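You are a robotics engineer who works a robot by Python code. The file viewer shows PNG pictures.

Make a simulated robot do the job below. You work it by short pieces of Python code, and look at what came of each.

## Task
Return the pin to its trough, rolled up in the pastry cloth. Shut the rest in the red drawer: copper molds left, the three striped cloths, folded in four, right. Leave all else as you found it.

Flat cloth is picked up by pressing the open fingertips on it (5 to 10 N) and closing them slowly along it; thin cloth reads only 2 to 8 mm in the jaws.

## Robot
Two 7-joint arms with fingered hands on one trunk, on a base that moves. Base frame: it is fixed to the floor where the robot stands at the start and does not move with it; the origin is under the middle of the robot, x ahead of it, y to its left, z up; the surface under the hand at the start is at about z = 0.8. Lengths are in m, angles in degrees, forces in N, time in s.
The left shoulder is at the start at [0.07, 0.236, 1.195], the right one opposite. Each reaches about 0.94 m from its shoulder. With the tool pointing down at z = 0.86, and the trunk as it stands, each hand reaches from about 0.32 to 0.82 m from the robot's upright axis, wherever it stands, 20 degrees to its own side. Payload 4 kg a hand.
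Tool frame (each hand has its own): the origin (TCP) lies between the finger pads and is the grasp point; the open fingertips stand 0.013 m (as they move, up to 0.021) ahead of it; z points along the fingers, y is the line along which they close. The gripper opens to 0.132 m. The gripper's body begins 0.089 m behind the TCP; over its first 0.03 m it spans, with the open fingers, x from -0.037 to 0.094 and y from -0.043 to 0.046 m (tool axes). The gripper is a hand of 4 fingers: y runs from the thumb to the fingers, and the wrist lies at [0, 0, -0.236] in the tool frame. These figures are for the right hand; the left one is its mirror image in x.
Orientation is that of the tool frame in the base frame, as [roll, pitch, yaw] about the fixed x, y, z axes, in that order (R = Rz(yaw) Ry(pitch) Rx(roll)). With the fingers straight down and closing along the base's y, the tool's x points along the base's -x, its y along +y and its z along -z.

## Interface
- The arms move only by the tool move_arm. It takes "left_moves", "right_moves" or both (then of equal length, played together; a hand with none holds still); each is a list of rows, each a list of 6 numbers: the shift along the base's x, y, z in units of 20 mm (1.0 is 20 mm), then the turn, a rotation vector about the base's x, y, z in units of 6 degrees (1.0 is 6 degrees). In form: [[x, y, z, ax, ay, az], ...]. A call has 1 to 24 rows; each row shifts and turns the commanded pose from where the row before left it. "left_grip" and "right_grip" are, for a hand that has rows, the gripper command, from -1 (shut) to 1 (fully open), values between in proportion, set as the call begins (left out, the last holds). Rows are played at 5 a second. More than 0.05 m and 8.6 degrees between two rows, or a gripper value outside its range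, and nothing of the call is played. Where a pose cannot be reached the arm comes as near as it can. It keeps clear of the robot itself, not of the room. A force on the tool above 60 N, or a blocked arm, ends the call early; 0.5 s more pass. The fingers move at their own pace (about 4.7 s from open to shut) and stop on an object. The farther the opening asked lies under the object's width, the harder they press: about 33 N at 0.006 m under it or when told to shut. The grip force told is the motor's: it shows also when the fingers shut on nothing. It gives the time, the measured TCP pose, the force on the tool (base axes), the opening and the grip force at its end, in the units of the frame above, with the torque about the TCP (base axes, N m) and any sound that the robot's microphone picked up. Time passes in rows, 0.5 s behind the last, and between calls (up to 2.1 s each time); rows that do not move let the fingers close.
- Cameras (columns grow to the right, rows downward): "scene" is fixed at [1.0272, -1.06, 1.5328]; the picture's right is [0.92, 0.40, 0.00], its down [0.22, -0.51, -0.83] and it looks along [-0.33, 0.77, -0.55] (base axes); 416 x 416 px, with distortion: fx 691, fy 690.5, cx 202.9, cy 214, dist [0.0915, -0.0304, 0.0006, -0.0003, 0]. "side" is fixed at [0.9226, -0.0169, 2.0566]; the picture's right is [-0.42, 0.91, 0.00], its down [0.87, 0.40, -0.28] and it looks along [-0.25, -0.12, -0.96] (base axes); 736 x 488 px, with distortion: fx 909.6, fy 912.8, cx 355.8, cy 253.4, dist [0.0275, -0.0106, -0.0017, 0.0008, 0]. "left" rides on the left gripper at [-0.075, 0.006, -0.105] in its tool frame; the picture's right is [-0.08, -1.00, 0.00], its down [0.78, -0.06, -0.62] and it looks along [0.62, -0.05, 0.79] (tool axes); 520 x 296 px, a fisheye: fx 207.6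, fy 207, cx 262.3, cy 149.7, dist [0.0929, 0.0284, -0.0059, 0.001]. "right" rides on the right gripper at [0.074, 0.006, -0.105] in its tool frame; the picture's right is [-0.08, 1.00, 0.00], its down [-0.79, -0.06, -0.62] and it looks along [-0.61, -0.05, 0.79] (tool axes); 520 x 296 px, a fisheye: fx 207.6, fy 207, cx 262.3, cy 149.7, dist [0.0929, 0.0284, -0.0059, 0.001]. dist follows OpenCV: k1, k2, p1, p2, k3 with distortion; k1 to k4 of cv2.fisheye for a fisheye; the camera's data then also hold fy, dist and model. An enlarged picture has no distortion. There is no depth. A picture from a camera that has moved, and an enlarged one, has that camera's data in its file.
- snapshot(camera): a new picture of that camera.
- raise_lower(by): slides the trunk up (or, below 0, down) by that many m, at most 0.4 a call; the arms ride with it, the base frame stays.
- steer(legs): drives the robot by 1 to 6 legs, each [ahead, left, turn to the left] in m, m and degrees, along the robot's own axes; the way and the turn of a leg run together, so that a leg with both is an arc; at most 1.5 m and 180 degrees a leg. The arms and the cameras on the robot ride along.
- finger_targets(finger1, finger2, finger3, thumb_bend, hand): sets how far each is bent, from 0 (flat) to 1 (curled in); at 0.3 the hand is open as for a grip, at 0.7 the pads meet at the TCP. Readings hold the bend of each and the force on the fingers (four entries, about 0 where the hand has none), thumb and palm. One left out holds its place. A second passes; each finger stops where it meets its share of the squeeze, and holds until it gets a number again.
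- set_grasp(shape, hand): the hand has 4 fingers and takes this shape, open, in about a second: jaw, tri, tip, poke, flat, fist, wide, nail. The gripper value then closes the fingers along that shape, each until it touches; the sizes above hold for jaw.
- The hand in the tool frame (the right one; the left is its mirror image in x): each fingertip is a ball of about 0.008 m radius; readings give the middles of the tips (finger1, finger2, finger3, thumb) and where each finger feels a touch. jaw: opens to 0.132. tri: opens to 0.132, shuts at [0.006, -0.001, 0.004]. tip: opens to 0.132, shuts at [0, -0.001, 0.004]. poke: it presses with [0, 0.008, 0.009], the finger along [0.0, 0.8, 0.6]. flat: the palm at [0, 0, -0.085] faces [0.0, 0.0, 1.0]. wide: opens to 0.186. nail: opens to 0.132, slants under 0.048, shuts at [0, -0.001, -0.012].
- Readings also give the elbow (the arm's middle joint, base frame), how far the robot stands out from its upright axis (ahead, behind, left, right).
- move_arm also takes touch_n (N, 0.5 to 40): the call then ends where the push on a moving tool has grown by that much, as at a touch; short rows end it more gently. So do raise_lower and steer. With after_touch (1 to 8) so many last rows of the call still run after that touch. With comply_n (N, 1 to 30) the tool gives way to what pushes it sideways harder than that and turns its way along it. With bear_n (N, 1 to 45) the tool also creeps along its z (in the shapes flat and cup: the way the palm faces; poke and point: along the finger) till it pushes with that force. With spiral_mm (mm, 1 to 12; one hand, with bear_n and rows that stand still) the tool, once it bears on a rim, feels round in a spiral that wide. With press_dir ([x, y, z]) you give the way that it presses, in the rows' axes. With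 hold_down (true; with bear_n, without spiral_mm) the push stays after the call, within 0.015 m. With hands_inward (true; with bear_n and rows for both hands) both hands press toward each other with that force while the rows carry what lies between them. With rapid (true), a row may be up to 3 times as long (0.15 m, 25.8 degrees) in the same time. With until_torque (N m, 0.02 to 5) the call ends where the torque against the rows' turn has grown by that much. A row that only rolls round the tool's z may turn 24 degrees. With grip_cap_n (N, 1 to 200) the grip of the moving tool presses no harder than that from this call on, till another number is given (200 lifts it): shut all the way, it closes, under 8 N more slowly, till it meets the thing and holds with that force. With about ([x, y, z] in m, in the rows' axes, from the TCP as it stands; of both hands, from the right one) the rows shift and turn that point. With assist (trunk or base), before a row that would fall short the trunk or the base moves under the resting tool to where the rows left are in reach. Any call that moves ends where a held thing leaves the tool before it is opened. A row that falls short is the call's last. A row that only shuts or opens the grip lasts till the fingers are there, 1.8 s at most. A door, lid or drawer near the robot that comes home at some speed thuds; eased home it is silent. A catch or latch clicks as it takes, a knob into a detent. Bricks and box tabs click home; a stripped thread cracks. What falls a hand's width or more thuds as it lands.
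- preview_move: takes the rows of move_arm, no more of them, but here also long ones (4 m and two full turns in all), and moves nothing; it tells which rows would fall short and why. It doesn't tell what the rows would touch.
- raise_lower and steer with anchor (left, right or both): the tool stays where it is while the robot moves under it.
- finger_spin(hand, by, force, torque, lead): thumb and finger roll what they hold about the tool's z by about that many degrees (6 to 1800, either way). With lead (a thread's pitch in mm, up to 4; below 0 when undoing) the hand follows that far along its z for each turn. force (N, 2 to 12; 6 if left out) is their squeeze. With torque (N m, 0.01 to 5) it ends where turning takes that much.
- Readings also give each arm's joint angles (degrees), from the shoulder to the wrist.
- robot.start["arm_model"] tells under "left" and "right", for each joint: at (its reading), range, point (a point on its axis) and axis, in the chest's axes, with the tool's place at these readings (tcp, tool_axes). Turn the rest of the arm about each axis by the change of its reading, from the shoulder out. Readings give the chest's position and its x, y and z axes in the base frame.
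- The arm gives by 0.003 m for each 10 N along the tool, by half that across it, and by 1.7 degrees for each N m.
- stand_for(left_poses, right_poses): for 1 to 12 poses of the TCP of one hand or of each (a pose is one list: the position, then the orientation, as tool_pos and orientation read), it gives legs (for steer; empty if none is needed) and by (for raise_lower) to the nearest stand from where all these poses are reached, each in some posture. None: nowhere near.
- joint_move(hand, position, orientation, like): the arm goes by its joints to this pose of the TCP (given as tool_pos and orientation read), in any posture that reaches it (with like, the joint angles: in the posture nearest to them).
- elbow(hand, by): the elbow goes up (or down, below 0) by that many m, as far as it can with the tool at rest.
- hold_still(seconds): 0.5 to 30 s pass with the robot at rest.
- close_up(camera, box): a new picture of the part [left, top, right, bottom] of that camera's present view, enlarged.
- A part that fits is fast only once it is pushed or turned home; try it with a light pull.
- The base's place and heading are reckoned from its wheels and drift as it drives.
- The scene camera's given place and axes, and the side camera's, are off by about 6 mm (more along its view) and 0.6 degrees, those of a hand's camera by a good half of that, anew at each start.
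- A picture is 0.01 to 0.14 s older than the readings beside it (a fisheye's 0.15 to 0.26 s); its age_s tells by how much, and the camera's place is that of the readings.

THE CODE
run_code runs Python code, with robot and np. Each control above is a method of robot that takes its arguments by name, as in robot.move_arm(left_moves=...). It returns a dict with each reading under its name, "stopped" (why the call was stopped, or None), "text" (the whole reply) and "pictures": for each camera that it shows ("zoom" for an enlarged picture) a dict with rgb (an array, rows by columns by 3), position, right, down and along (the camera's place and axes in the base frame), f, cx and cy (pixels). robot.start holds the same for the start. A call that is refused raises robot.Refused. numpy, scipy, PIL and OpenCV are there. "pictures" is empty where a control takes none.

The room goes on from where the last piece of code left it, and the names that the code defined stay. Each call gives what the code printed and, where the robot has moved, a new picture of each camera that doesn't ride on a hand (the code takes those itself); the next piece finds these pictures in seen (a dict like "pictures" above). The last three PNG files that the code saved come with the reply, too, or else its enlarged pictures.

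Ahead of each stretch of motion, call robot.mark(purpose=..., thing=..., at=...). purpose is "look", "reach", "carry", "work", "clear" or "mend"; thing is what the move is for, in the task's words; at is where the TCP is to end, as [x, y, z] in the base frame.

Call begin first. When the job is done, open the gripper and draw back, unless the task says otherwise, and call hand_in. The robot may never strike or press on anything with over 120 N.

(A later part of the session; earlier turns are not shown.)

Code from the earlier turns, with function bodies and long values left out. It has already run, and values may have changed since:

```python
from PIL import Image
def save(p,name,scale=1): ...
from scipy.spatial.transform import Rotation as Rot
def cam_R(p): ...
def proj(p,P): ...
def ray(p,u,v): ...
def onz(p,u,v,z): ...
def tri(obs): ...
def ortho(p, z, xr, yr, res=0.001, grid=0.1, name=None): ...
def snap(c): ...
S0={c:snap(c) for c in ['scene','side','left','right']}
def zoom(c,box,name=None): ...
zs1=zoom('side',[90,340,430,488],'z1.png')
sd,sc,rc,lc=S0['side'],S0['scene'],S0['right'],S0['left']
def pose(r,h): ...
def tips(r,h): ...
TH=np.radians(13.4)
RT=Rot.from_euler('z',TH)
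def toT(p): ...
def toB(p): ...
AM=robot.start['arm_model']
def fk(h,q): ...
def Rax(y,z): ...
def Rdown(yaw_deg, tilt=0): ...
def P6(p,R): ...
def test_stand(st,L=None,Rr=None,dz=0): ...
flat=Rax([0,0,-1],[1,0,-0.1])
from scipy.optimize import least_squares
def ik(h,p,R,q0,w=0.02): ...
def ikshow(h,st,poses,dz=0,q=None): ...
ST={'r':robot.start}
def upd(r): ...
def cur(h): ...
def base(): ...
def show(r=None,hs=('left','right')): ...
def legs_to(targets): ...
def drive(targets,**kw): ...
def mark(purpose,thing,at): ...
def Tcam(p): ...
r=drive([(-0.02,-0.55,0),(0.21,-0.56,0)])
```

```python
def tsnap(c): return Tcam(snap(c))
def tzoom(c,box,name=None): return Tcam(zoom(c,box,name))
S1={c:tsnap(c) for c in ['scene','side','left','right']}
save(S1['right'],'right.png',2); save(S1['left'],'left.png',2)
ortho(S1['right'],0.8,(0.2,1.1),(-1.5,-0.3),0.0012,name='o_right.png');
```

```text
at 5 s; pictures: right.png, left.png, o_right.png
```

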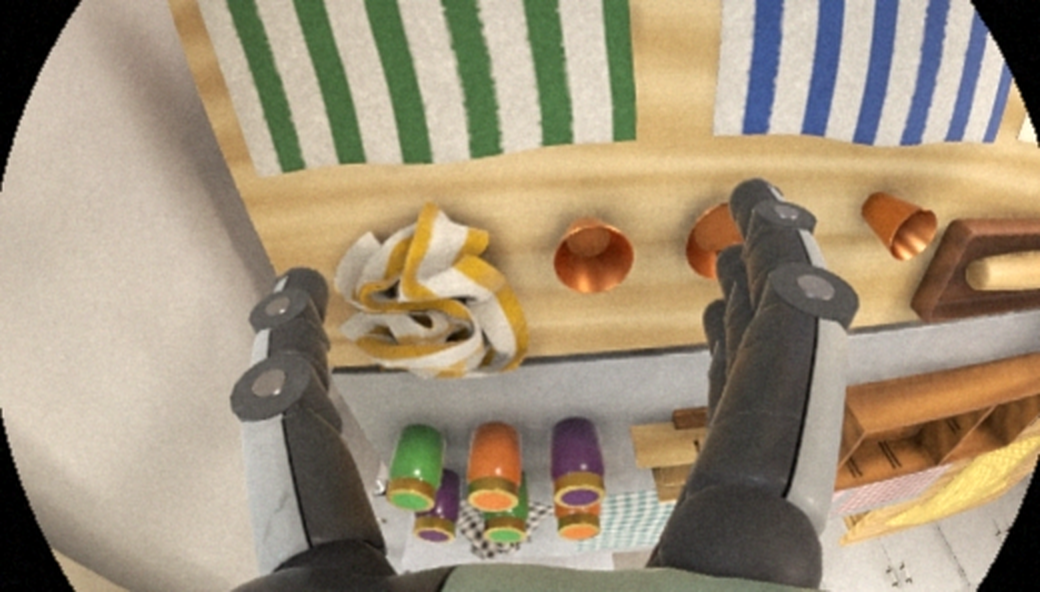

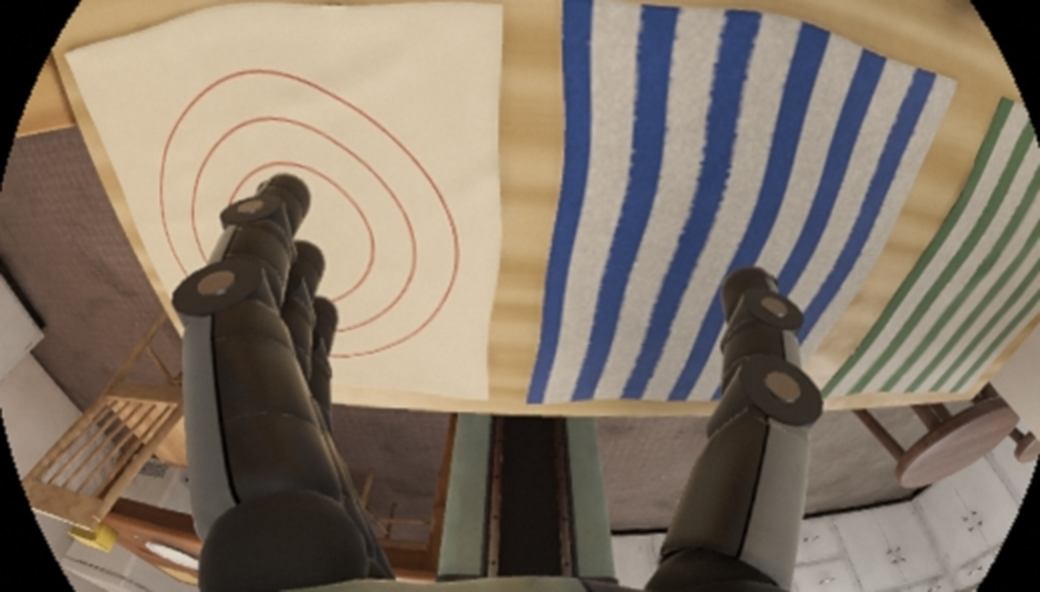

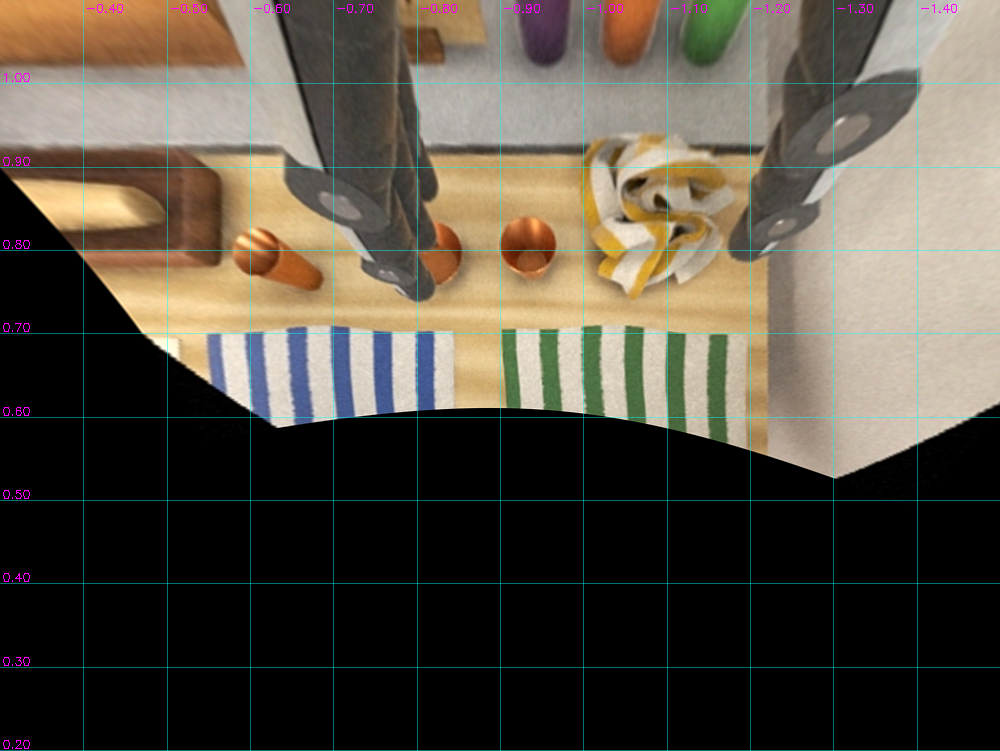

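```python
zy1=tzoom('right',[150,85,280,205],'z1.png')
zm1=tzoom('right',[265,70,480,170],'z2.png')
zh1=tzoom('side',[80,190,260,310],'z3.png')
print(proj(zh1,toT(tips(ST['r'],'left'))))
for nm,uv in [('pFL',(67/2,53/2)),('pFR',(503/2,3/2)),('pNR',(488/2,399/2)),('bNL',(528/2,404/2))]:
    print(nm,onz(S1['left'],*uv,0.802))
```

```text
[[551.4832 338.739 ]
 [569.0861 269.1093]
 [588.7088 199.9151]
 [104.4065 167.6047]]
pFL [ 0.6953 -0.1918  0.802 ]
pFR [ 0.6963 -0.516   0.802 ]
pNR [ 0.356  -0.5095  0.802 ]
bNL [ 0.3507 -0.5504  0.802 ]
at 5 s; pictures: z1.png, z2.png, z3.png
```

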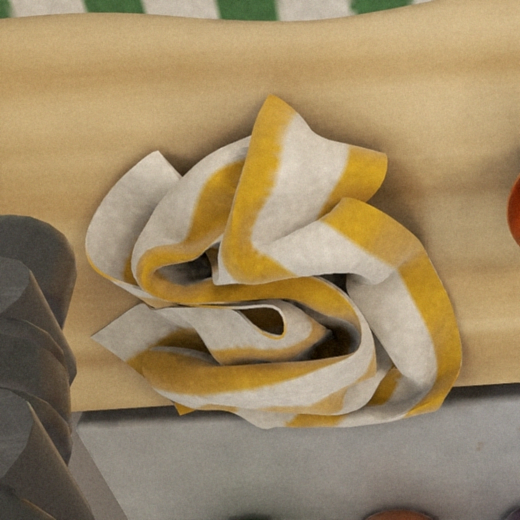

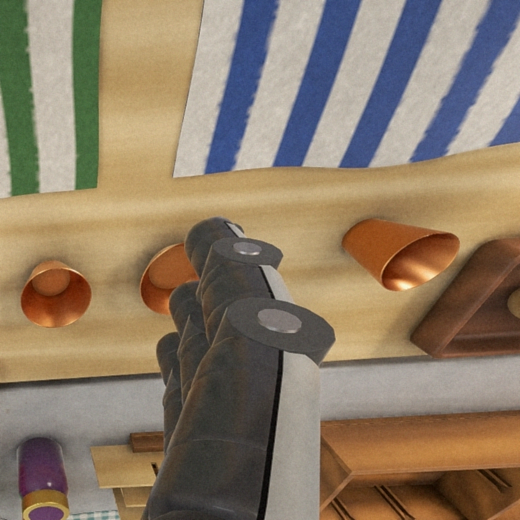

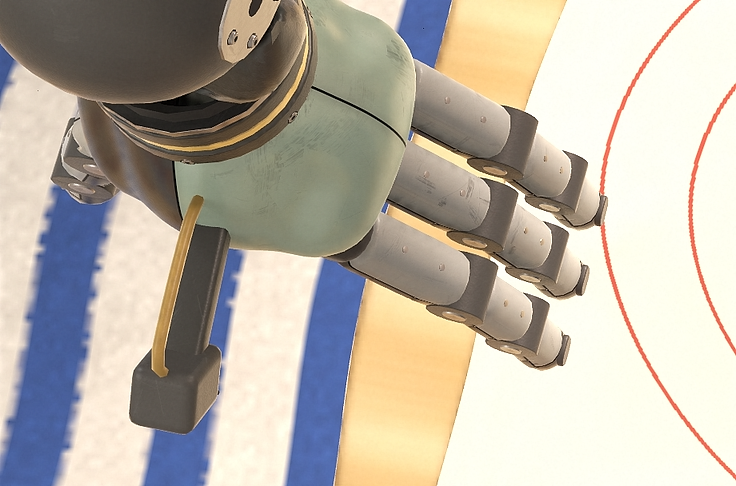

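```python
from scipy.interpolate import PchipInterpolator
from scipy.spatial.transform import Slerp
def G(op): return float(np.clip(2*op/0.132-1,-1,1))
def poses_to_rows(h,ps,Rs,start=None):
    p0,R0=start or cur(h); rows=[]
    for p,R in zip(ps,Rs):
        d=toB(np.array(p)-p0)/0.02; w=toB((R*R0.inv()).as_rotvec(degrees=True))/6
        rows.append([float(x) for x in np.r_[d,w]]); p0,R0=np.array(p),R
    return rows
def plan(W,step=0.03,astep=6.5,n=None,ease=0.25):
    # W: {hand:[(p,R or None),...]}, equal counts
    full={}
    for h,w in W.items():
        L=[cur(h)]
        for p,R in w: L.append((np.array(p,float) if p is not None else L[-1][0], R if R is not None else L[-1][1]))
        full[h]=L
    m=len(next(iter(full.values())))
    dt=[max(max(np.linalg.norm(L[i+1][0]-L[i][0])/step,np.degrees((L[i+1][1]*L[i][1].inv()).magnitude())/astep,1e-3) for L in full.values()) for i in range(m-1)]
    t=np.r_[0,np.cumsum(dt)]
    N=n or max(1,int(np.ceil(t[-1]*(1+ease*0.6))))
    while True:
        s=np.arange(1,N+1)/N; s=(1-ease)*s+ease*(0.5-0.5*np.cos(np.pi*s)); tt=np.clip(s*t[-1],0,t[-1])
        out={}
        for h,L in full.items():
            P=PchipInterpolator(t,np.array([l[0] for l in L]))(tt)
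            Rs=Slerp(t,Rot.concatenate([l[1] for l in L]))(tt)
            out[h]=poses_to_rows(h,P,[Rs[i] for i in range(N)])
        A=np.concatenate([np.array(v) for v in out.values()])
        if np.linalg.norm(A[:,:3],axis=1).max()<2.45 and np.linalg.norm(A[:,3:],axis=1).max()<1.42: return out
        N+=1
def play(rows,grip=None,quiet=False,**kw):
    N=len(next(iter(rows.values()))); k=int(np.ceil(N/24)); sz=int(np.ceil(N/k))
    for i in range(0,N,sz):
        a={h+'_moves':v[i:i+sz] for h,v in rows.items()}
        if grip and i==0:
            for h,g in grip.items(): a[h+'_grip']=g
        r=upd(robot.move_arm(**a,**kw))
        if r['stopped']: break
    if not quiet: show(r,tuple(rows))
    return r
def go(W,grip=None,step=0.03,astep=6.5,n=None,ease=0.25,quiet=False,**kw):
    return play(plan(W,step,astep,n,ease),grip,quiet,**kw)
def prev(W,**k):
    rows=plan(W,**k); N=len(next(iter(rows.values())))
    if N>24: rows=plan(W,n=24,**{kk:v for kk,v in k.items() if kk!='n'}) if False else {h:merge(v) for h,v in rows.items()}
    print(N,'rows:',robot.preview_move(**{h+'_moves':v for h,v in rows.items()})['text'])
def merge(v):
    k=int(np.ceil(len(v)/24)); out=[]
    for i in range(0,len(v),k):
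        c=np.array(v[i:i+k]); R=Rot.identity()
        for x in c: R=Rot.from_rotvec(x[3:]*6,degrees=True)*R
        out.append([float(x) for x in np.r_[c[:,:3].sum(0),R.as_rotvec(degrees=True)/6]])
    return out
def hold(hs,n=1,grip=None,quiet=False,**kw):
    return play({h:[[0]*6]*n for h in hs},grip,quiet,**kw)
for z in (0.826,):
    a=toT(onz(zs1,131,314,z)); b=toT(onz(zs1,577,399,z)); print(a,b,(a+b)/2)
prev({'left':[((0.832,-0.38,0.92),Rdown(180,5)),((0.837,-0.38,0.83),None)]})
```

```text
[ 0.8345 -0.5211  0.826 ] [ 0.8304 -0.2418  0.826 ] [ 0.8325 -0.3815  0.826 ]
20 rows: every row is in reach
left fingertips at the last pose, as now bent (base frame): [[0.824, -0.169, 0.819], [0.83, -0.192, 0.819], [0.835, -0.214, 0.819], [0.975, -0.157, 0.833]]
at 5 s; pictures: scene, side
```

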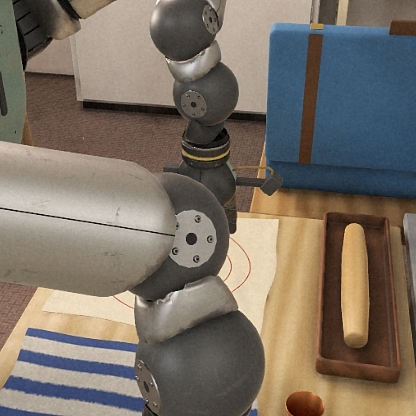

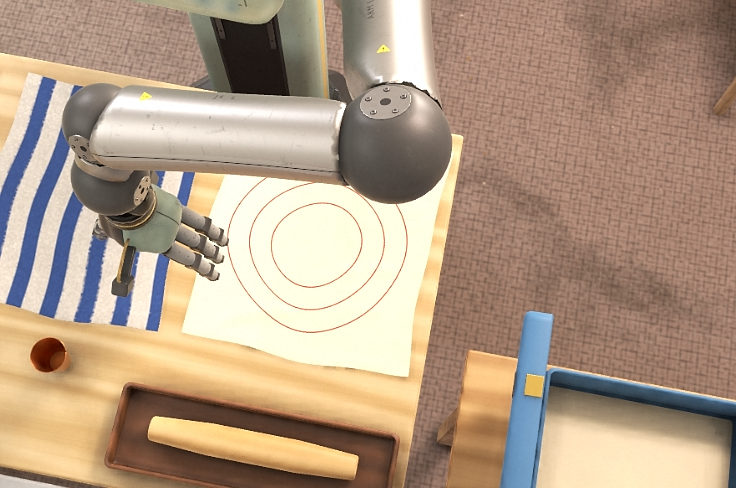

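```python
mark('reach','pin',(0.833,-0.381,0.83))
go({'left':[((0.80,-0.40,0.94),Rdown(170,4)),((0.831,-0.381,0.89),Rdown(180.8,4))]},grip={'left':G(0.054)})
print(ST['r']['left_fingertips'],ST['r']['left_bend'])
L2=tsnap('left'); save(L2,'left.png',2)
ortho(L2,0.826,(0.72,0.95),(-0.58,-0.16),0.0005,grid=0.02,name='o.png');
```

```text
t 9.3 stopped None base [ 0.205  -0.5691 -1.1   ] chest z 1.1943
  left [ 0.8309 -0.3799  0.8894] y [-1.   -0.02 -0.07] z [ 0.07 -0.   -1.  ] F [ 0.3 -0.3  0.2] gap 0.054 gf 0.0 ff [0.0, 0.1, 0.0, 0.1, 0.1, 0.0] 
     q [107.1, 28.1, -117.6, 84.0, -69.9, 13.5, -32.6]
[[-0.0225, 0.0356, 0.0048], [0.0003, 0.0351, 0.0053], [0.0232, 0.0351, 0.0043], [-0.0004, -0.0367, 0.0038]] [0.54, 0.54, 0.54, 0.54]
at 9 s; pictures: scene, side, left.png, o.png
```

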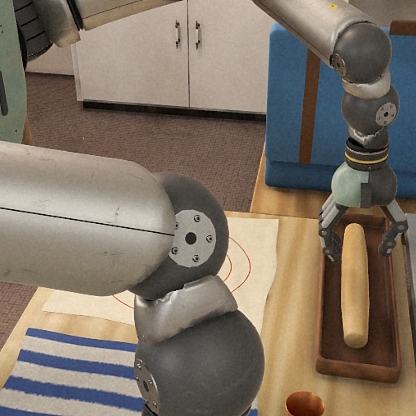

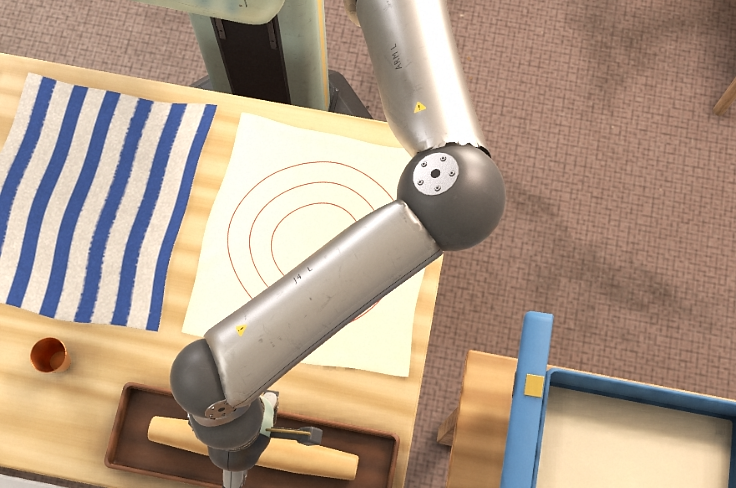

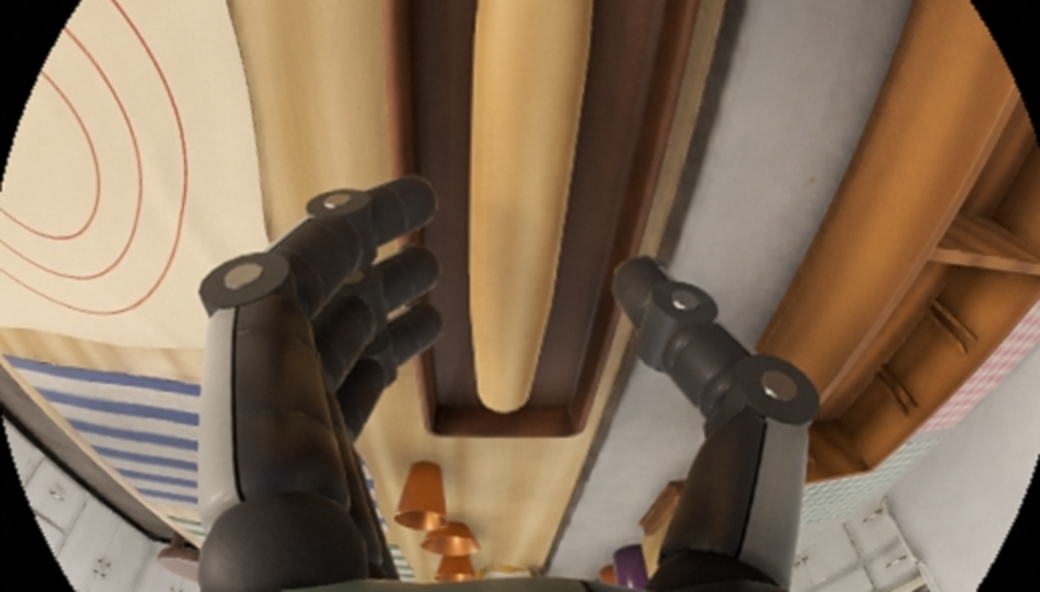

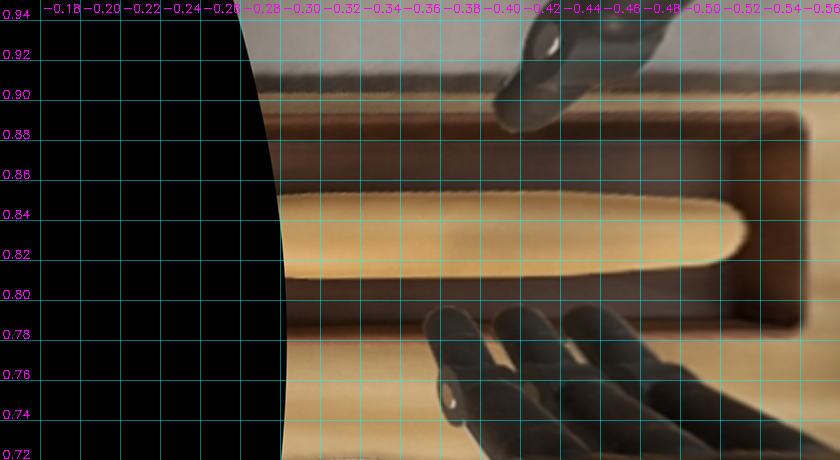

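```python
W={'left':[((0.8355,-0.381,0.85),Rdown(180.6,1))]}
go(W,grip={'left':G(0.050)},step=0.02,quiet=True)
go({'left':[((0.8355,-0.381,0.831),None)]},step=0.006,touch_n=5)
r=hold(['left'],2,grip={'left':G(0.02)},grip_cap_n=20)
print(r['left_fingertips'])
L3=tsnap('left'); save(L3,'left.png',2)
```

```text
t 12.3 stopped None base [ 0.205  -0.5691 -1.1   ] chest z 1.195
  left [ 0.8345 -0.3801  0.8323] y [-1.   -0.01 -0.02] z [ 0.02  0.   -1.  ] F [-0.  -0.5 -0.1] gap 0.0502 gf 0.0 ff [0.1, 0.0, 0.0, 0.0, 0.0, 0.0] 
     q [101.5, 24.5, -120.9, 77.2, -65.9, 14.6, -35.2]
t 13.5 stopped None base [ 0.205  -0.5691 -1.1   ] chest z 1.195
  left [ 0.8347 -0.3803  0.832 ] y [-1.   -0.01 -0.02] z [ 0.02  0.   -1.  ] F [ 0.2 -0.7  0. ] gap 0.0369 gf 19.4 ff [5.6, 5.5, 5.8, 0.1, 17.5, 0.0] 
     q [101.5, 24.5, -120.9, 77.2, -65.9, 14.6, -35.2]
  >> left_touch: [[-0.0225, 0.0208, 0.0061], [-0.0003, 0.0212, 0.0064], [0.0227, 0.0215, 0.0057], [-0.0004, -0.0199, 0.0039]]
[[-0.0228, 0.0262, 0.0044], [0.0004, 0.0263, 0.0056], [0.0229, 0.0257, 0.0053], [0.0007, -0.0269, 0.003]]
at 14 s; pictures: scene, side, left.png
```

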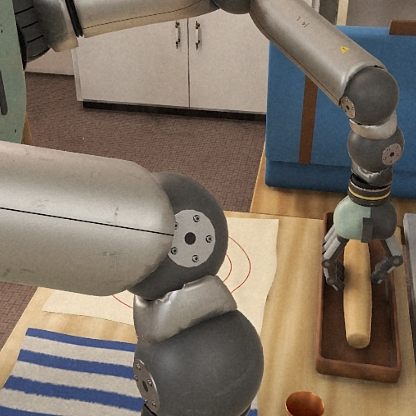

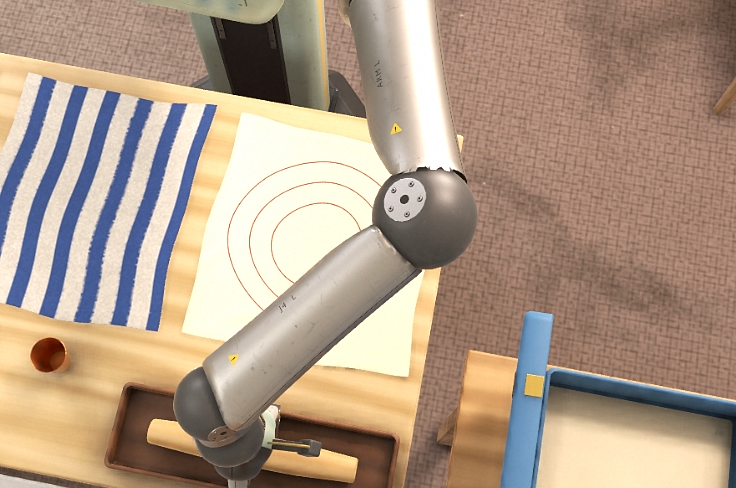

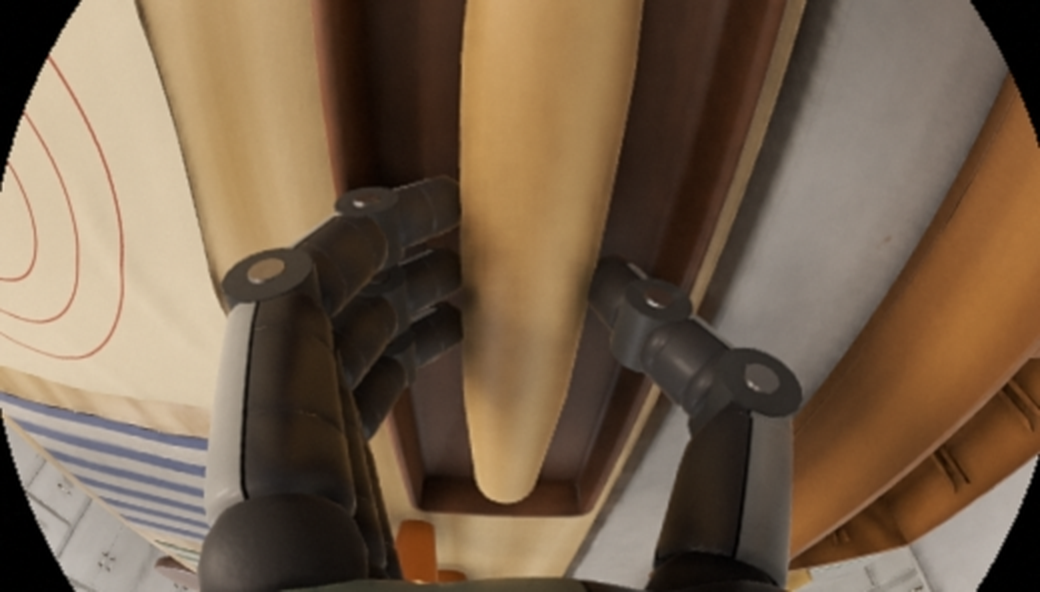

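```python
mark('carry','pin',(0.495,-0.354,0.83))
go({'left':[((0.83,-0.383,0.875),None),((0.76,-0.425,0.895),None),((0.662,-0.491,0.885),Rdown(179.2,0))]},step=0.03)
drive([(0.04,-0.44,0)])
show()
L4=tsnap('left'); save(L4,'left.png',2)
```

```text
t 16.0 stopped None base [ 0.205  -0.5691 -1.1   ] chest z 1.1943
  left [ 0.6612 -0.4915  0.8851] y [-1.    0.01 -0.  ] z [ 0.  0. -1.] F [-0.1 -0.5 -2.4] gap 0.0365 gf 19.7 ff [5.8, 5.7, 5.9, 0.0, 17.7, 0.0] 
     q [109.1, 23.4, -112.3, 114.9, -69.7, 9.7, 0.2]
  >> left_touch: [[-0.0237, 0.0196, 0.0055], [-0.0004, 0.0216, 0.0066], [0.0233, 0.0208, 0.0062], [0.0004, -0.0208, 0.0036]]
t 18.2 stopped None base [ 0.0466 -0.4343  0.    ] chest z 1.1941
  left [ 0.4977 -0.3546  0.8849] y [-1. -0.  0.] z [-0. -0. -1.] F [ 0.5 -0.1 -2.1] gap 0.0365 gf 20.2 ff [5.8, 5.8, 5.8, 0.0, 17.9, 0.1] 
     q [109.1, 23.5, -112.3, 114.7, -69.6, 9.8, 0.0]
  right [ 0.5339 -0.8434  0.9888] y [-0.  1.  0.] z [-0.01  0.   -1.  ] F [-0.1  0.1  0.2] gap 0.1319 gf 0.0 ff [0.0, 0.1, 0.0, 0.0, 0.0, 0.1] 
     q [-30.8, 132.5, 22.5, 106.6, -64.1, 29.6, 43.0]
  >> left_touch: [[-0.0237, 0.0201, 0.0065], [0.0003, 0.0208, 0.0056], [0.0235, 0.0207, 0.0058], [-0.0007, -0.0197, 0.0042]]
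at 18 s; pictures: scene, side, left.png
```

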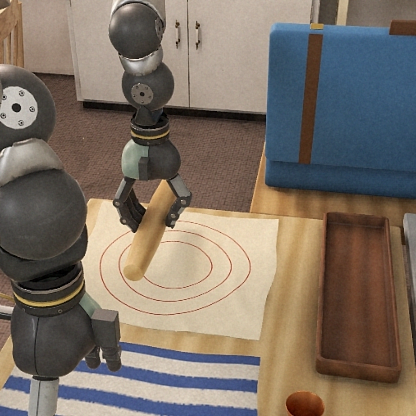

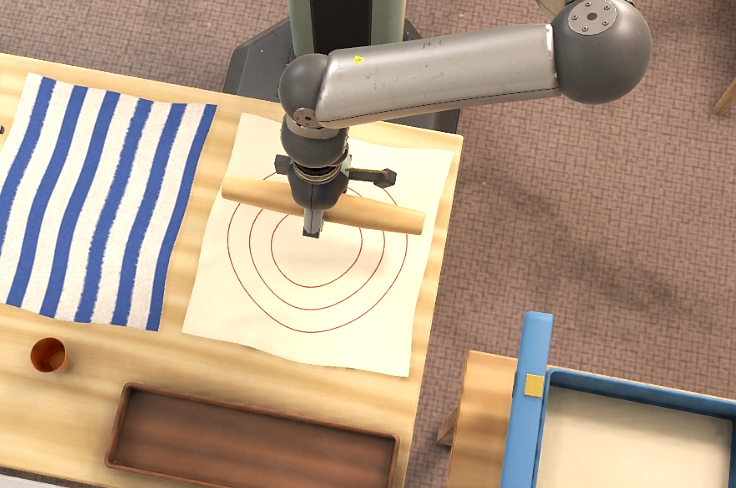

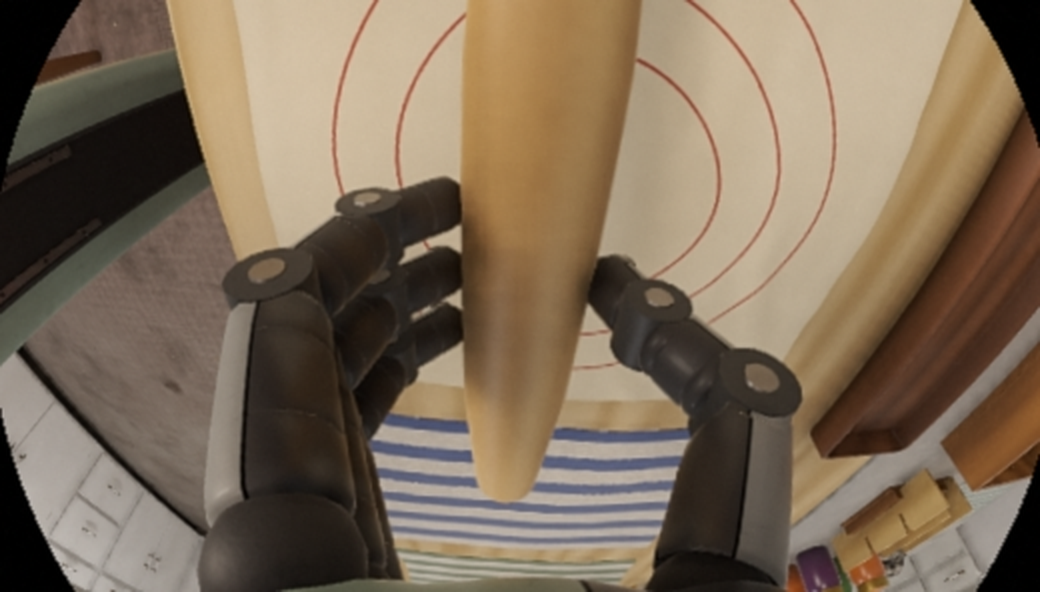

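```python
SD=Tcam(sd); SC=Tcam(sc)
print(onz(SD,222,188,0.877),onz(SD,424,223,0.877))
ortho(L4,0.80,(0.3,0.75),(-0.6,-0.15),0.0006,grid=0.05,name='o.png');
ortho(sd_t:=Tcam(S0['side']),0.80,(0.3,0.75),(-0.6,-0.15),0.0006,grid=0.05,name='o2.png');
```

```text
[ 0.5028 -0.497   0.877 ] [ 0.4976 -0.2151  0.877 ]
at 18 s; pictures: o.png, o2.png
```

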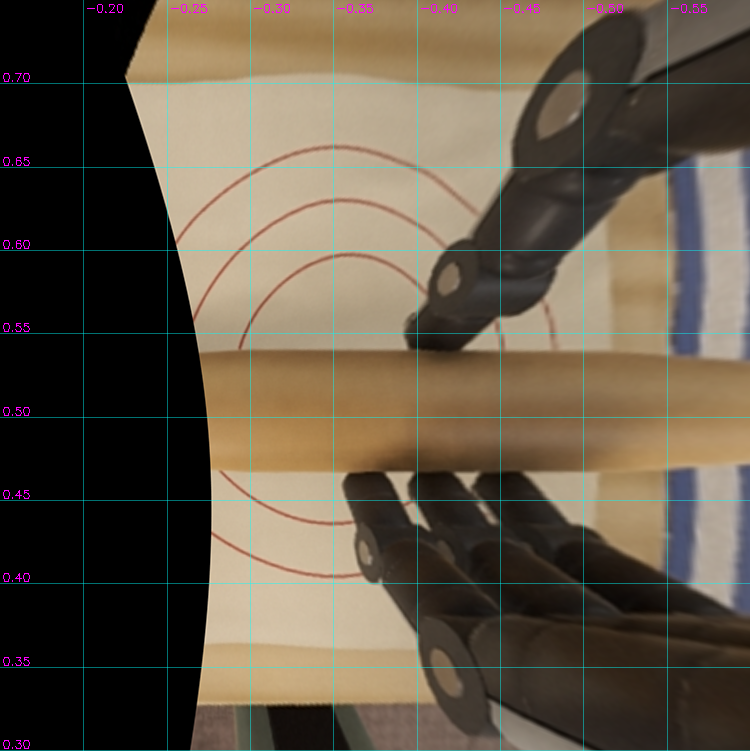

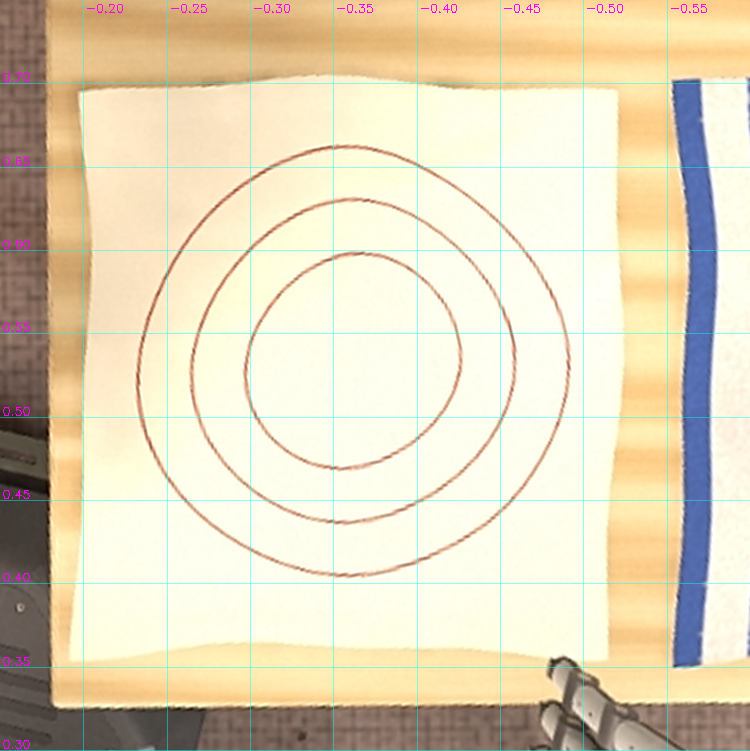

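```python
go({'left':[((0.495,-0.3545,0.841),Rdown(179.0,0))]},step=0.02,quiet=True)
go({'left':[((0.495,-0.3545,0.824),None)]},step=0.003,touch_n=3,ease=0)
r=hold(['left'],2,quiet=False)
```

```text
t 21.0 stopped stopped in row 6 (left hand): the force on the tool changed by as much as was asked; the commanded pose now lies on the row's line, as far along as the tool got base [ 0.0467 -0.4344  0.    ] chest z 1.1941
  left [ 0.4951 -0.3538  0.8268] y [-1.    0.02 -0.  ] z [ 0.  0. -1.] F [0.3 0.1 0. ] gap 0.0365 gf 20.0 ff [5.9, 5.8, 6.2, 0.1, 18.2, 0.1] 
     q [102.6, 22.1, -115.7, 112.6, -66.5, 2.6, -2.2]
  >> left_touch: [[-0.0232, 0.0199, 0.0059], [0.0002, 0.0213, 0.0054], [0.0229, 0.021, 0.0062], [0.0001, -0.0196, 0.0036]]
t 21.4 stopped None base [ 0.0467 -0.4344  0.    ] chest z 1.1941
  left [ 0.495  -0.3537  0.827 ] y [-1.    0.02 -0.  ] z [ 0.  0. -1.] F [ 0.5 -0.1 -0.3] gap 0.0365 gf 19.4 ff [5.6, 5.8, 6.1, 0.0, 18.2, 0.1] 
     q [102.6, 22.1, -115.7, 112.7, -66.5, 2.6, -2.1]
  >> left_touch: [[-0.0235, 0.0198, 0.0058], [0.0, 0.0207, 0.0058], [0.0229, 0.0212, 0.0058], [-0.0007, -0.0203, 0.0038]]
at 21 s; pictures: scene, side
```

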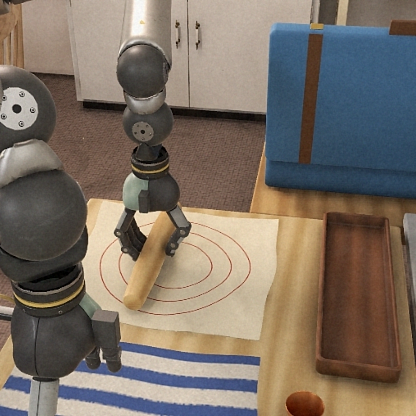

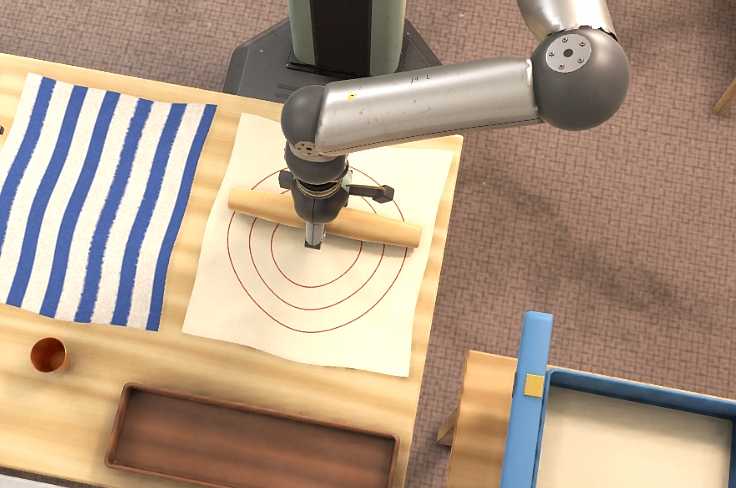

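```python
zf=tzoom('scene',[90,140,220,270],'z1.png')
Rp=Rdown(179.5)
prev({'right':[((0.45,-0.60,0.92),Rdown(150)),((0.3975,-0.457,0.85),Rp),((0.3975,-0.457,0.81),Rp)]})
b=base()
for q0 in [(91,34,-119,129,-67,-16,1),(91,34,119,129,67,-16,1)]:
    ikshow('right',b,[((0.3975,-0.457,0.86),Rp),((0.3975,-0.457,0.81),Rp),((0.58,-0.457,0.85),Rdown(180,-30))],0,q0)
```

```text
19 rows: right hand would fall short: row 12, 13, 14, 15, 16, 17, 18, 19 (row 12: joint 1, 2 at its end (1 is at the shoulder); short by 0.008 m and 1.0 degrees; another posture of the arm reaches the last pose; with assist the robot looks for a place from which the rows are in reach)
right fingertips at the last pose, as now bent (base frame): [[0.424, -0.391, 0.806], [0.419, -0.368, 0.806], [0.414, -0.346, 0.806], [0.564, -0.335, 0.807]]
[ 0.398 -0.457  0.86 ] [ 100.   14. -105.  124.  -74.    2.   20.] 0.0 0.0 elbow [ 0.41 -0.29  0.06]
[ 0.398 -0.457  0.81 ] [  95.   13. -110.  121.  -72.   -5.   17.] 0.0 0.0 elbow [ 0.41 -0.28  0.02]
[ 0.58  -0.457  0.85 ] [  99.  -15. -147.   46.  -69.   72.  -36.] 2.8 0.7 elbow [ 0.4  -0.13  0.03]
[ 0.398 -0.457  0.86 ] [125. -23. 147. 143.  65.  -6. -12.] 137.2 24.9 elbow [ 0.35 -0.11  0.17]
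[ 0.398 -0.457  0.81 ] [115. -23. 147. 135.  66. -10.  -9.] 136.9 25.0 elbow [ 0.37 -0.11  0.11]
[ 0.58  -0.457  0.85 ] [ 97. -23. 147.  45.  84.  48.  81.] 30.9 5.6 elbow [ 0.39 -0.11  0.02]
at 21 s; pictures: scene, side, z1.png
```

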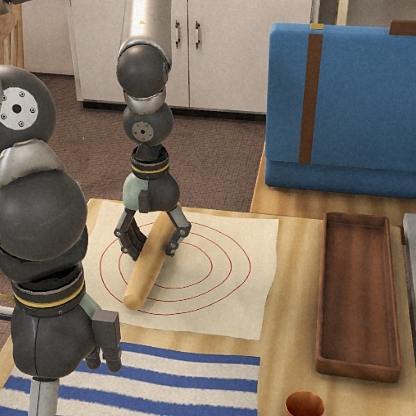

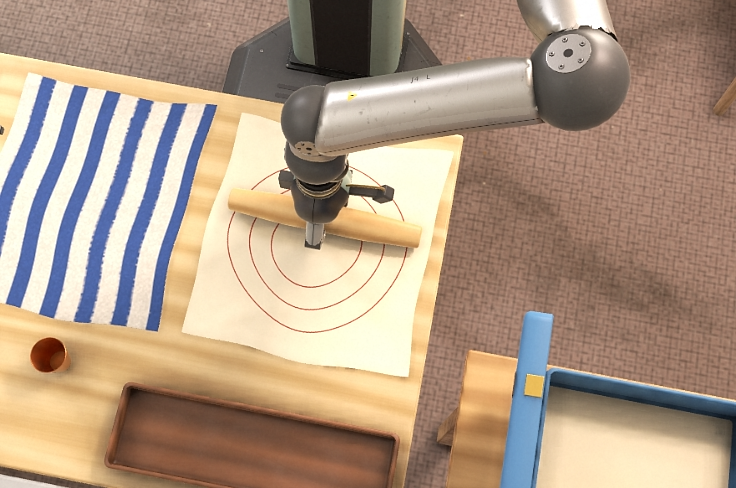

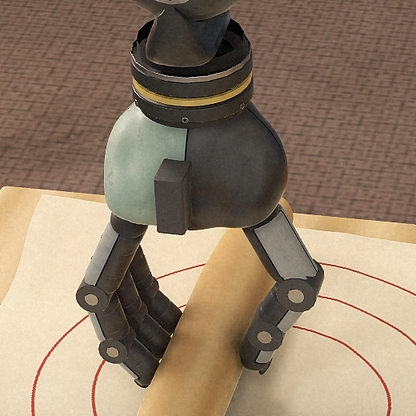

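```python
def on_tool_plane(pic,u,v,h,xt):
    p,R=cur(h); n=R.as_matrix()[:,0]; o=pic['position']; d=ray(pic,u,v)
    s=((p+n*xt-o)@n)/(d@n); return R.inv().apply(o+s*d-p)
for nm,uv,xt in [('MCP',(130,226),0.033),('PIP',(91,299),0.033),('DIP',(111,352),0.033),('tip',(147,370),0.023),('tPIP',(295,296),0.01),('tDIP',(264,337),0.01),('ttip',(250,358),0.0),('tMCP',(255,228),0.01)]:
    print(nm,on_tool_plane(zf,*uv,'left',xt))
def rel(p,R):
    b=base(); Rb=Rot.from_euler('z',b[2],degrees=True)
    return Rb.inv().apply(np.array(p)-np.array([b[0],b[1],ST['r']['chest position'][2]])), Rb.inv()*R
def absfk(h,q):
    b=base(); Rb=Rot.from_euler('z',b[2],degrees=True); p,R,pts,_=fk(h,q); o=np.array([b[0],b[1],ST['r']['chest position'][2]])
    return Rb.apply(p)+o, Rb*Rot.from_matrix(R), Rb.apply(pts)+o
q0=np.array(ST['r']['right_joint angles'])
for tgt,qg in [((0.42,-0.56,0.93),(100,30,-105,124,-74,2,20)),((0.42,-0.56,0.93),(125,35,-125,124,-64,12,20)),((0.40,-0.48,0.92),(120,20,-120,124,-64,2,20))]:
    q1,e,a=ik('right',*rel(tgt,Rp),qg); print(np.round(q1),e,a)
    for s in np.linspace(0,1,6):
        p,R,pts=absfk('right',q0+(q1-q0)*s); print('   ',p,np.round(R.as_matrix()[:,2],2),pts[3])
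```

```text
MCP [ 0.033   0.011  -0.1049]
PIP [ 0.033   0.0346 -0.0575]
DIP [ 0.033   0.0263 -0.0251]
tip [ 0.023   0.0109 -0.0081]
tPIP [ 0.01   -0.0665 -0.0564]
tDIP [ 0.01   -0.0495 -0.0282]
ttip [ 0.     -0.039  -0.0058]
tMCP [ 0.01   -0.0468 -0.0957]
[ 109.   35. -101.  133.  -79.   11.    8.] 0.0017779312445427204 0.00025087844307941415
    [ 0.5304 -0.8369  0.9935] [-0. -0. -1.] [ 0.2612 -0.9167  1.3899]
    [ 0.462  -0.9018  0.9711] [ 0.09  0.17 -0.98] [ 0.1502 -0.989   1.3274]
    [ 0.4457 -0.8134  0.913 ] [ 0.09  0.43 -0.9 ] [ 0.1357 -1.0161  1.2124]
    [ 0.4508 -0.6569  0.9059] [-0.03  0.57 -0.82] [ 0.2215 -0.9951  1.1386]
    [ 0.4258 -0.5483  0.9232] [-0.14  0.42 -0.89] [ 0.3394 -0.9323  1.1677]
    [ 0.42 -0.56  0.93] [ 0. -0. -1.] [ 0.4014 -0.8403  1.2889]
[ 125.   30. -120.  134.  -61.   15.   10.] 0.00031420137020697365 0.0001482978126675092
    [ 0.5304 -0.8369  0.9935] [-0. -0. -1.] [ 0.2612 -0.9167  1.3899]
    [ 0.4691 -0.8954  0.969 ] [ 0.13  0.22 -0.97] [ 0.1426 -0.992   1.3218]
    [ 0.4687 -0.7783  0.9172] [ 0.15  0.53 -0.83] [ 0.1401 -1.0162  1.2005]
    [ 0.4684 -0.5963  0.9289] [-0.01  0.68 -0.74] [ 0.2451 -0.9872  1.144 ]
    [ 0.4206 -0.4972  0.9398] [-0.16  0.49 -0.86] [ 0.3588 -0.9151  1.2126]
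    [ 0.42 -0.56  0.93] [ 0. -0. -1.] [ 0.379  -0.8162  1.365 ]
[ 120.   16. -112.  130.  -62.   14.   22.] 0.00115435710326391 0.00012878110021105174
    [ 0.5304 -0.8369  0.9935] [-0. -0. -1.] [ 0.2612 -0.9167  1.3899]
    [ 0.4754 -0.8868  0.962 ] [ 0.14  0.26 -0.96] [ 0.145  -0.9972  1.307 ]
    [ 0.4839 -0.7498  0.9136] [ 0.16  0.59 -0.79] [ 0.1561 -1.0139  1.1734]
    [ 0.4776 -0.5438  0.9402] [-0.05  0.73 -0.68] [ 0.2786 -0.9654  1.1175]
    [ 0.407  -0.4264  0.9533] [-0.22  0.52 -0.83] [ 0.4003 -0.866   1.1967]
    [ 0.4  -0.48  0.92] [ 0.  0. -1.] [ 0.4147 -0.7388  1.3547]
at 21 s; pictures: none, as the robot has not moved
```

```python
mark('clear','pin',(0.49,-0.354,0.875))
hold(['left'],1,grip={'left':G(0.052)},quiet=True)
go({'left':[((0.495,-0.354,0.872),None)]},step=0.02,quiet=True)
mark('reach','pastry cloth',(0.3975,-0.247,0.81))
go({'left':[((0.45,-0.31,0.885),None),((0.3975,-0.247,0.86),Rp)]},grip={'left':G(0.045)},quiet=True)
mark('reach','pastry cloth',(0.3975,-0.457,0.81))
def jmove(h,p,R,like):
    Rb=RT*R
    return upd(robot.joint_move(hand=h,position=[float(x) for x in toB(p)],orientation=[float(x) for x in Rb.as_euler('xyz',degrees=True)],like=[float(x) for x in like]))
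q1,e,a=ik('right',*rel((0.405,-0.50,0.92),Rp),(115,22,-110,130,-66,12,15)); print(q1)
r=jmove('right',(0.405,-0.50,0.92),Rp,q1)
show()
```

```text
[ 115.9124   21.3406 -109.4516  130.9857  -67.0168   12.2314   18.4736]
t 32.3 stopped None base [ 0.0467 -0.4344  0.    ] chest z 1.1933
  left [ 0.397  -0.2463  0.8596] y [-1.    0.01  0.  ] z [-0.  0. -1.] F [ 0.3 -0.4 -0.1] gap 0.0448 gf 0.0 ff [0.0, 0.0, 0.0, 0.0, 0.0, 0.0] 
     q [108.8, 44.2, -116.7, 139.5, -71.3, -1.4, 1.3]
  right [ 0.4051 -0.5001  0.9201] y [-1.    0.01  0.  ] z [-0. -0. -1.] F [0.  0.5 0.1] gap 0.1319 gf 0.1 ff [0.1, 0.1, 0.1, 0.0, 0.1, 0.0] 
     q [114.9, 20.9, -107.0, 131.3, -69.0, 12.3, 19.5]
at 32 s; pictures: scene, side
```

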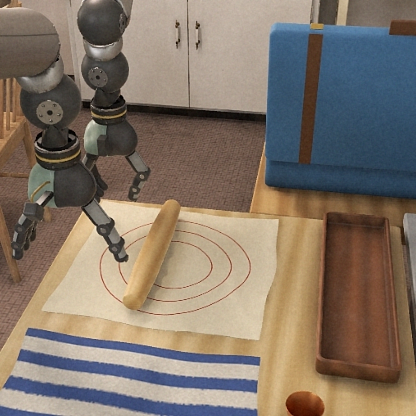

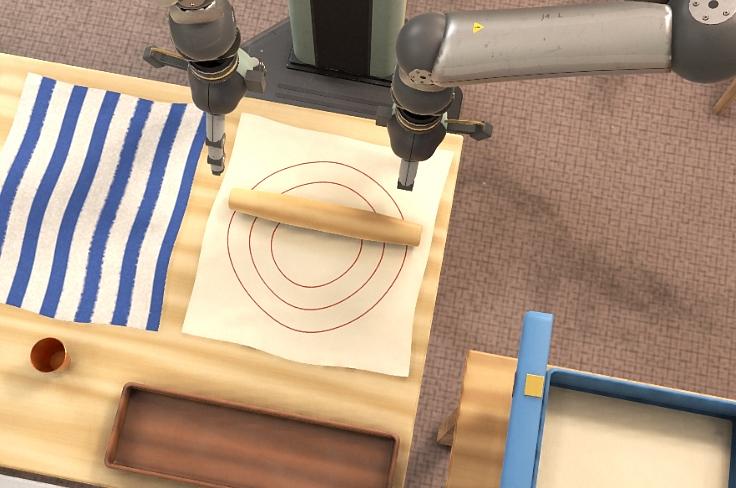

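```python
go({'right':[((0.3975,-0.457,0.86),Rp)]},grip={'right':G(0.045)},n=12)
L5=tsnap('left'); R5=tsnap('right')
a=ortho(L5,0.798,(0.3,0.55),(-0.45,-0.15),0.0005,grid=0.02)
b=ortho(R5,0.798,(0.3,0.55),(-0.56,-0.26),0.0005,grid=0.02)
Image.fromarray(np.hstack([a,b])).save('o.png')
Image.fromarray(np.vstack([L5['rgb'],R5['rgb']])).resize((780,888)).save('h.png')
```

```text
t 35.0 stopped None base [ 0.0467 -0.4344  0.    ] chest z 1.1933
  right [ 0.3978 -0.4566  0.8596] y [-1.    0.01  0.  ] z [-0. -0. -1.] F [0.2 0.1 0.2] gap 0.0452 gf 0.0 ff [0.0, 0.0, 0.0, 0.0, 0.0, 0.0] 
     q [106.7, 11.3, -110.2, 125.3, -67.0, 4.0, 22.2]
at 35 s; pictures: scene, side, o.png, h.png
```

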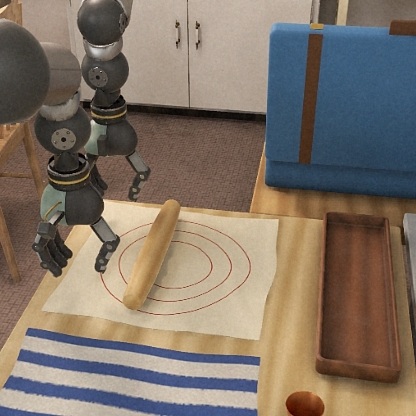

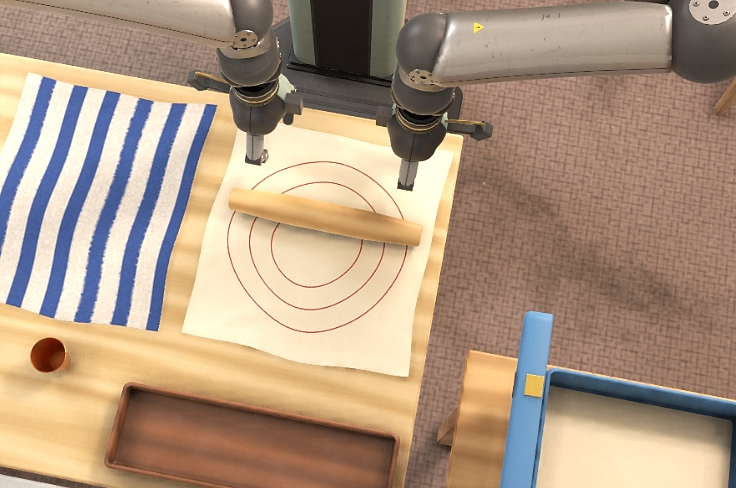

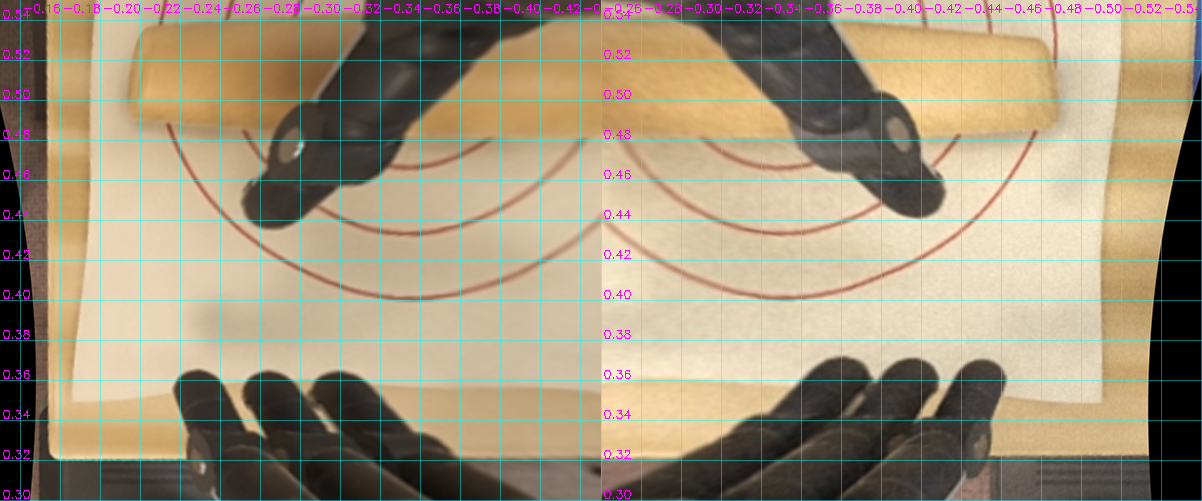

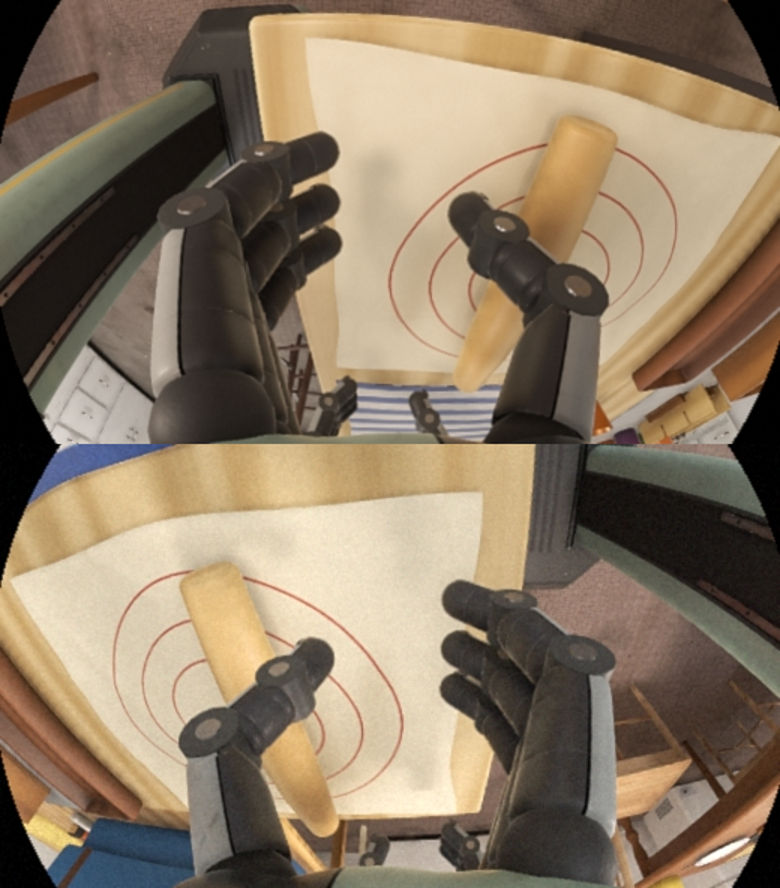

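```python
go({'left':[((0.394,-0.247,0.818),Rp)],'right':[((0.394,-0.457,0.818),Rp)]},step=0.015,quiet=True)
r=hold(['left','right'],2,bear_n=7)
print(r['text'][-600:])
```

```text
t 37.5 stopped None base [ 0.0467 -0.4344  0.    ] chest z 1.1952
  left [ 0.3944 -0.2482  0.8137] y [-1.    0.01  0.  ] z [-0.  0. -1.] F [ 0.2 -0.4  0.1] gap 0.0448 gf 0.1 ff [0.1, 0.0, 0.0, 0.0, 0.1, 0.1] 
     q [101.7, 42.5, -119.8, 136.0, -68.5, -9.4, -0.6]
  right [ 0.3932 -0.4572  0.8155] y [-1.    0.01 -0.  ] z [ 0.  0. -1.] F [ 0.2 -1.1  4. ] gap 0.0452 gf 0.1 ff [0.0, 0.1, 0.0, 0.1, 0.0, 0.0] 
     q [101.8, 9.4, -114.9, 123.3, -64.5, -2.7, 21.1]
: [[0.0233, 0.0298, 0.0047], [-0.0004, 0.03, 0.0044], [-0.0237, 0.0302, 0.0049], [0.0001, -0.032, 0.0025]]
right_joint angles: [101.8, 9.4, -114.9, 123.3, -64.5, -2.7, 21.1]
right_elbow: [0.607, -0.578, 1.2529]
left joints allow a turn about the tool's z of: [170.0, -170.0]
right joints allow a turn about the tool's z of: [150.0, -200.0]
trunk travel left (down, up): [-0.674, 0.266]
robot x, y, heading: [0.1461, -0.4118, 13.4]
stands out: [0.48, 0.29, 0.53, 0.34]
chest position: [0.1484, -0.4133, 1.1952]
chest axes: [[0.9736, 0.2283, -0.0031], [-0.2283, 0.9736, -0.0007], [0.0029, 0.0014, 1.0]]
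at 38 s; pictures: scene, side
```

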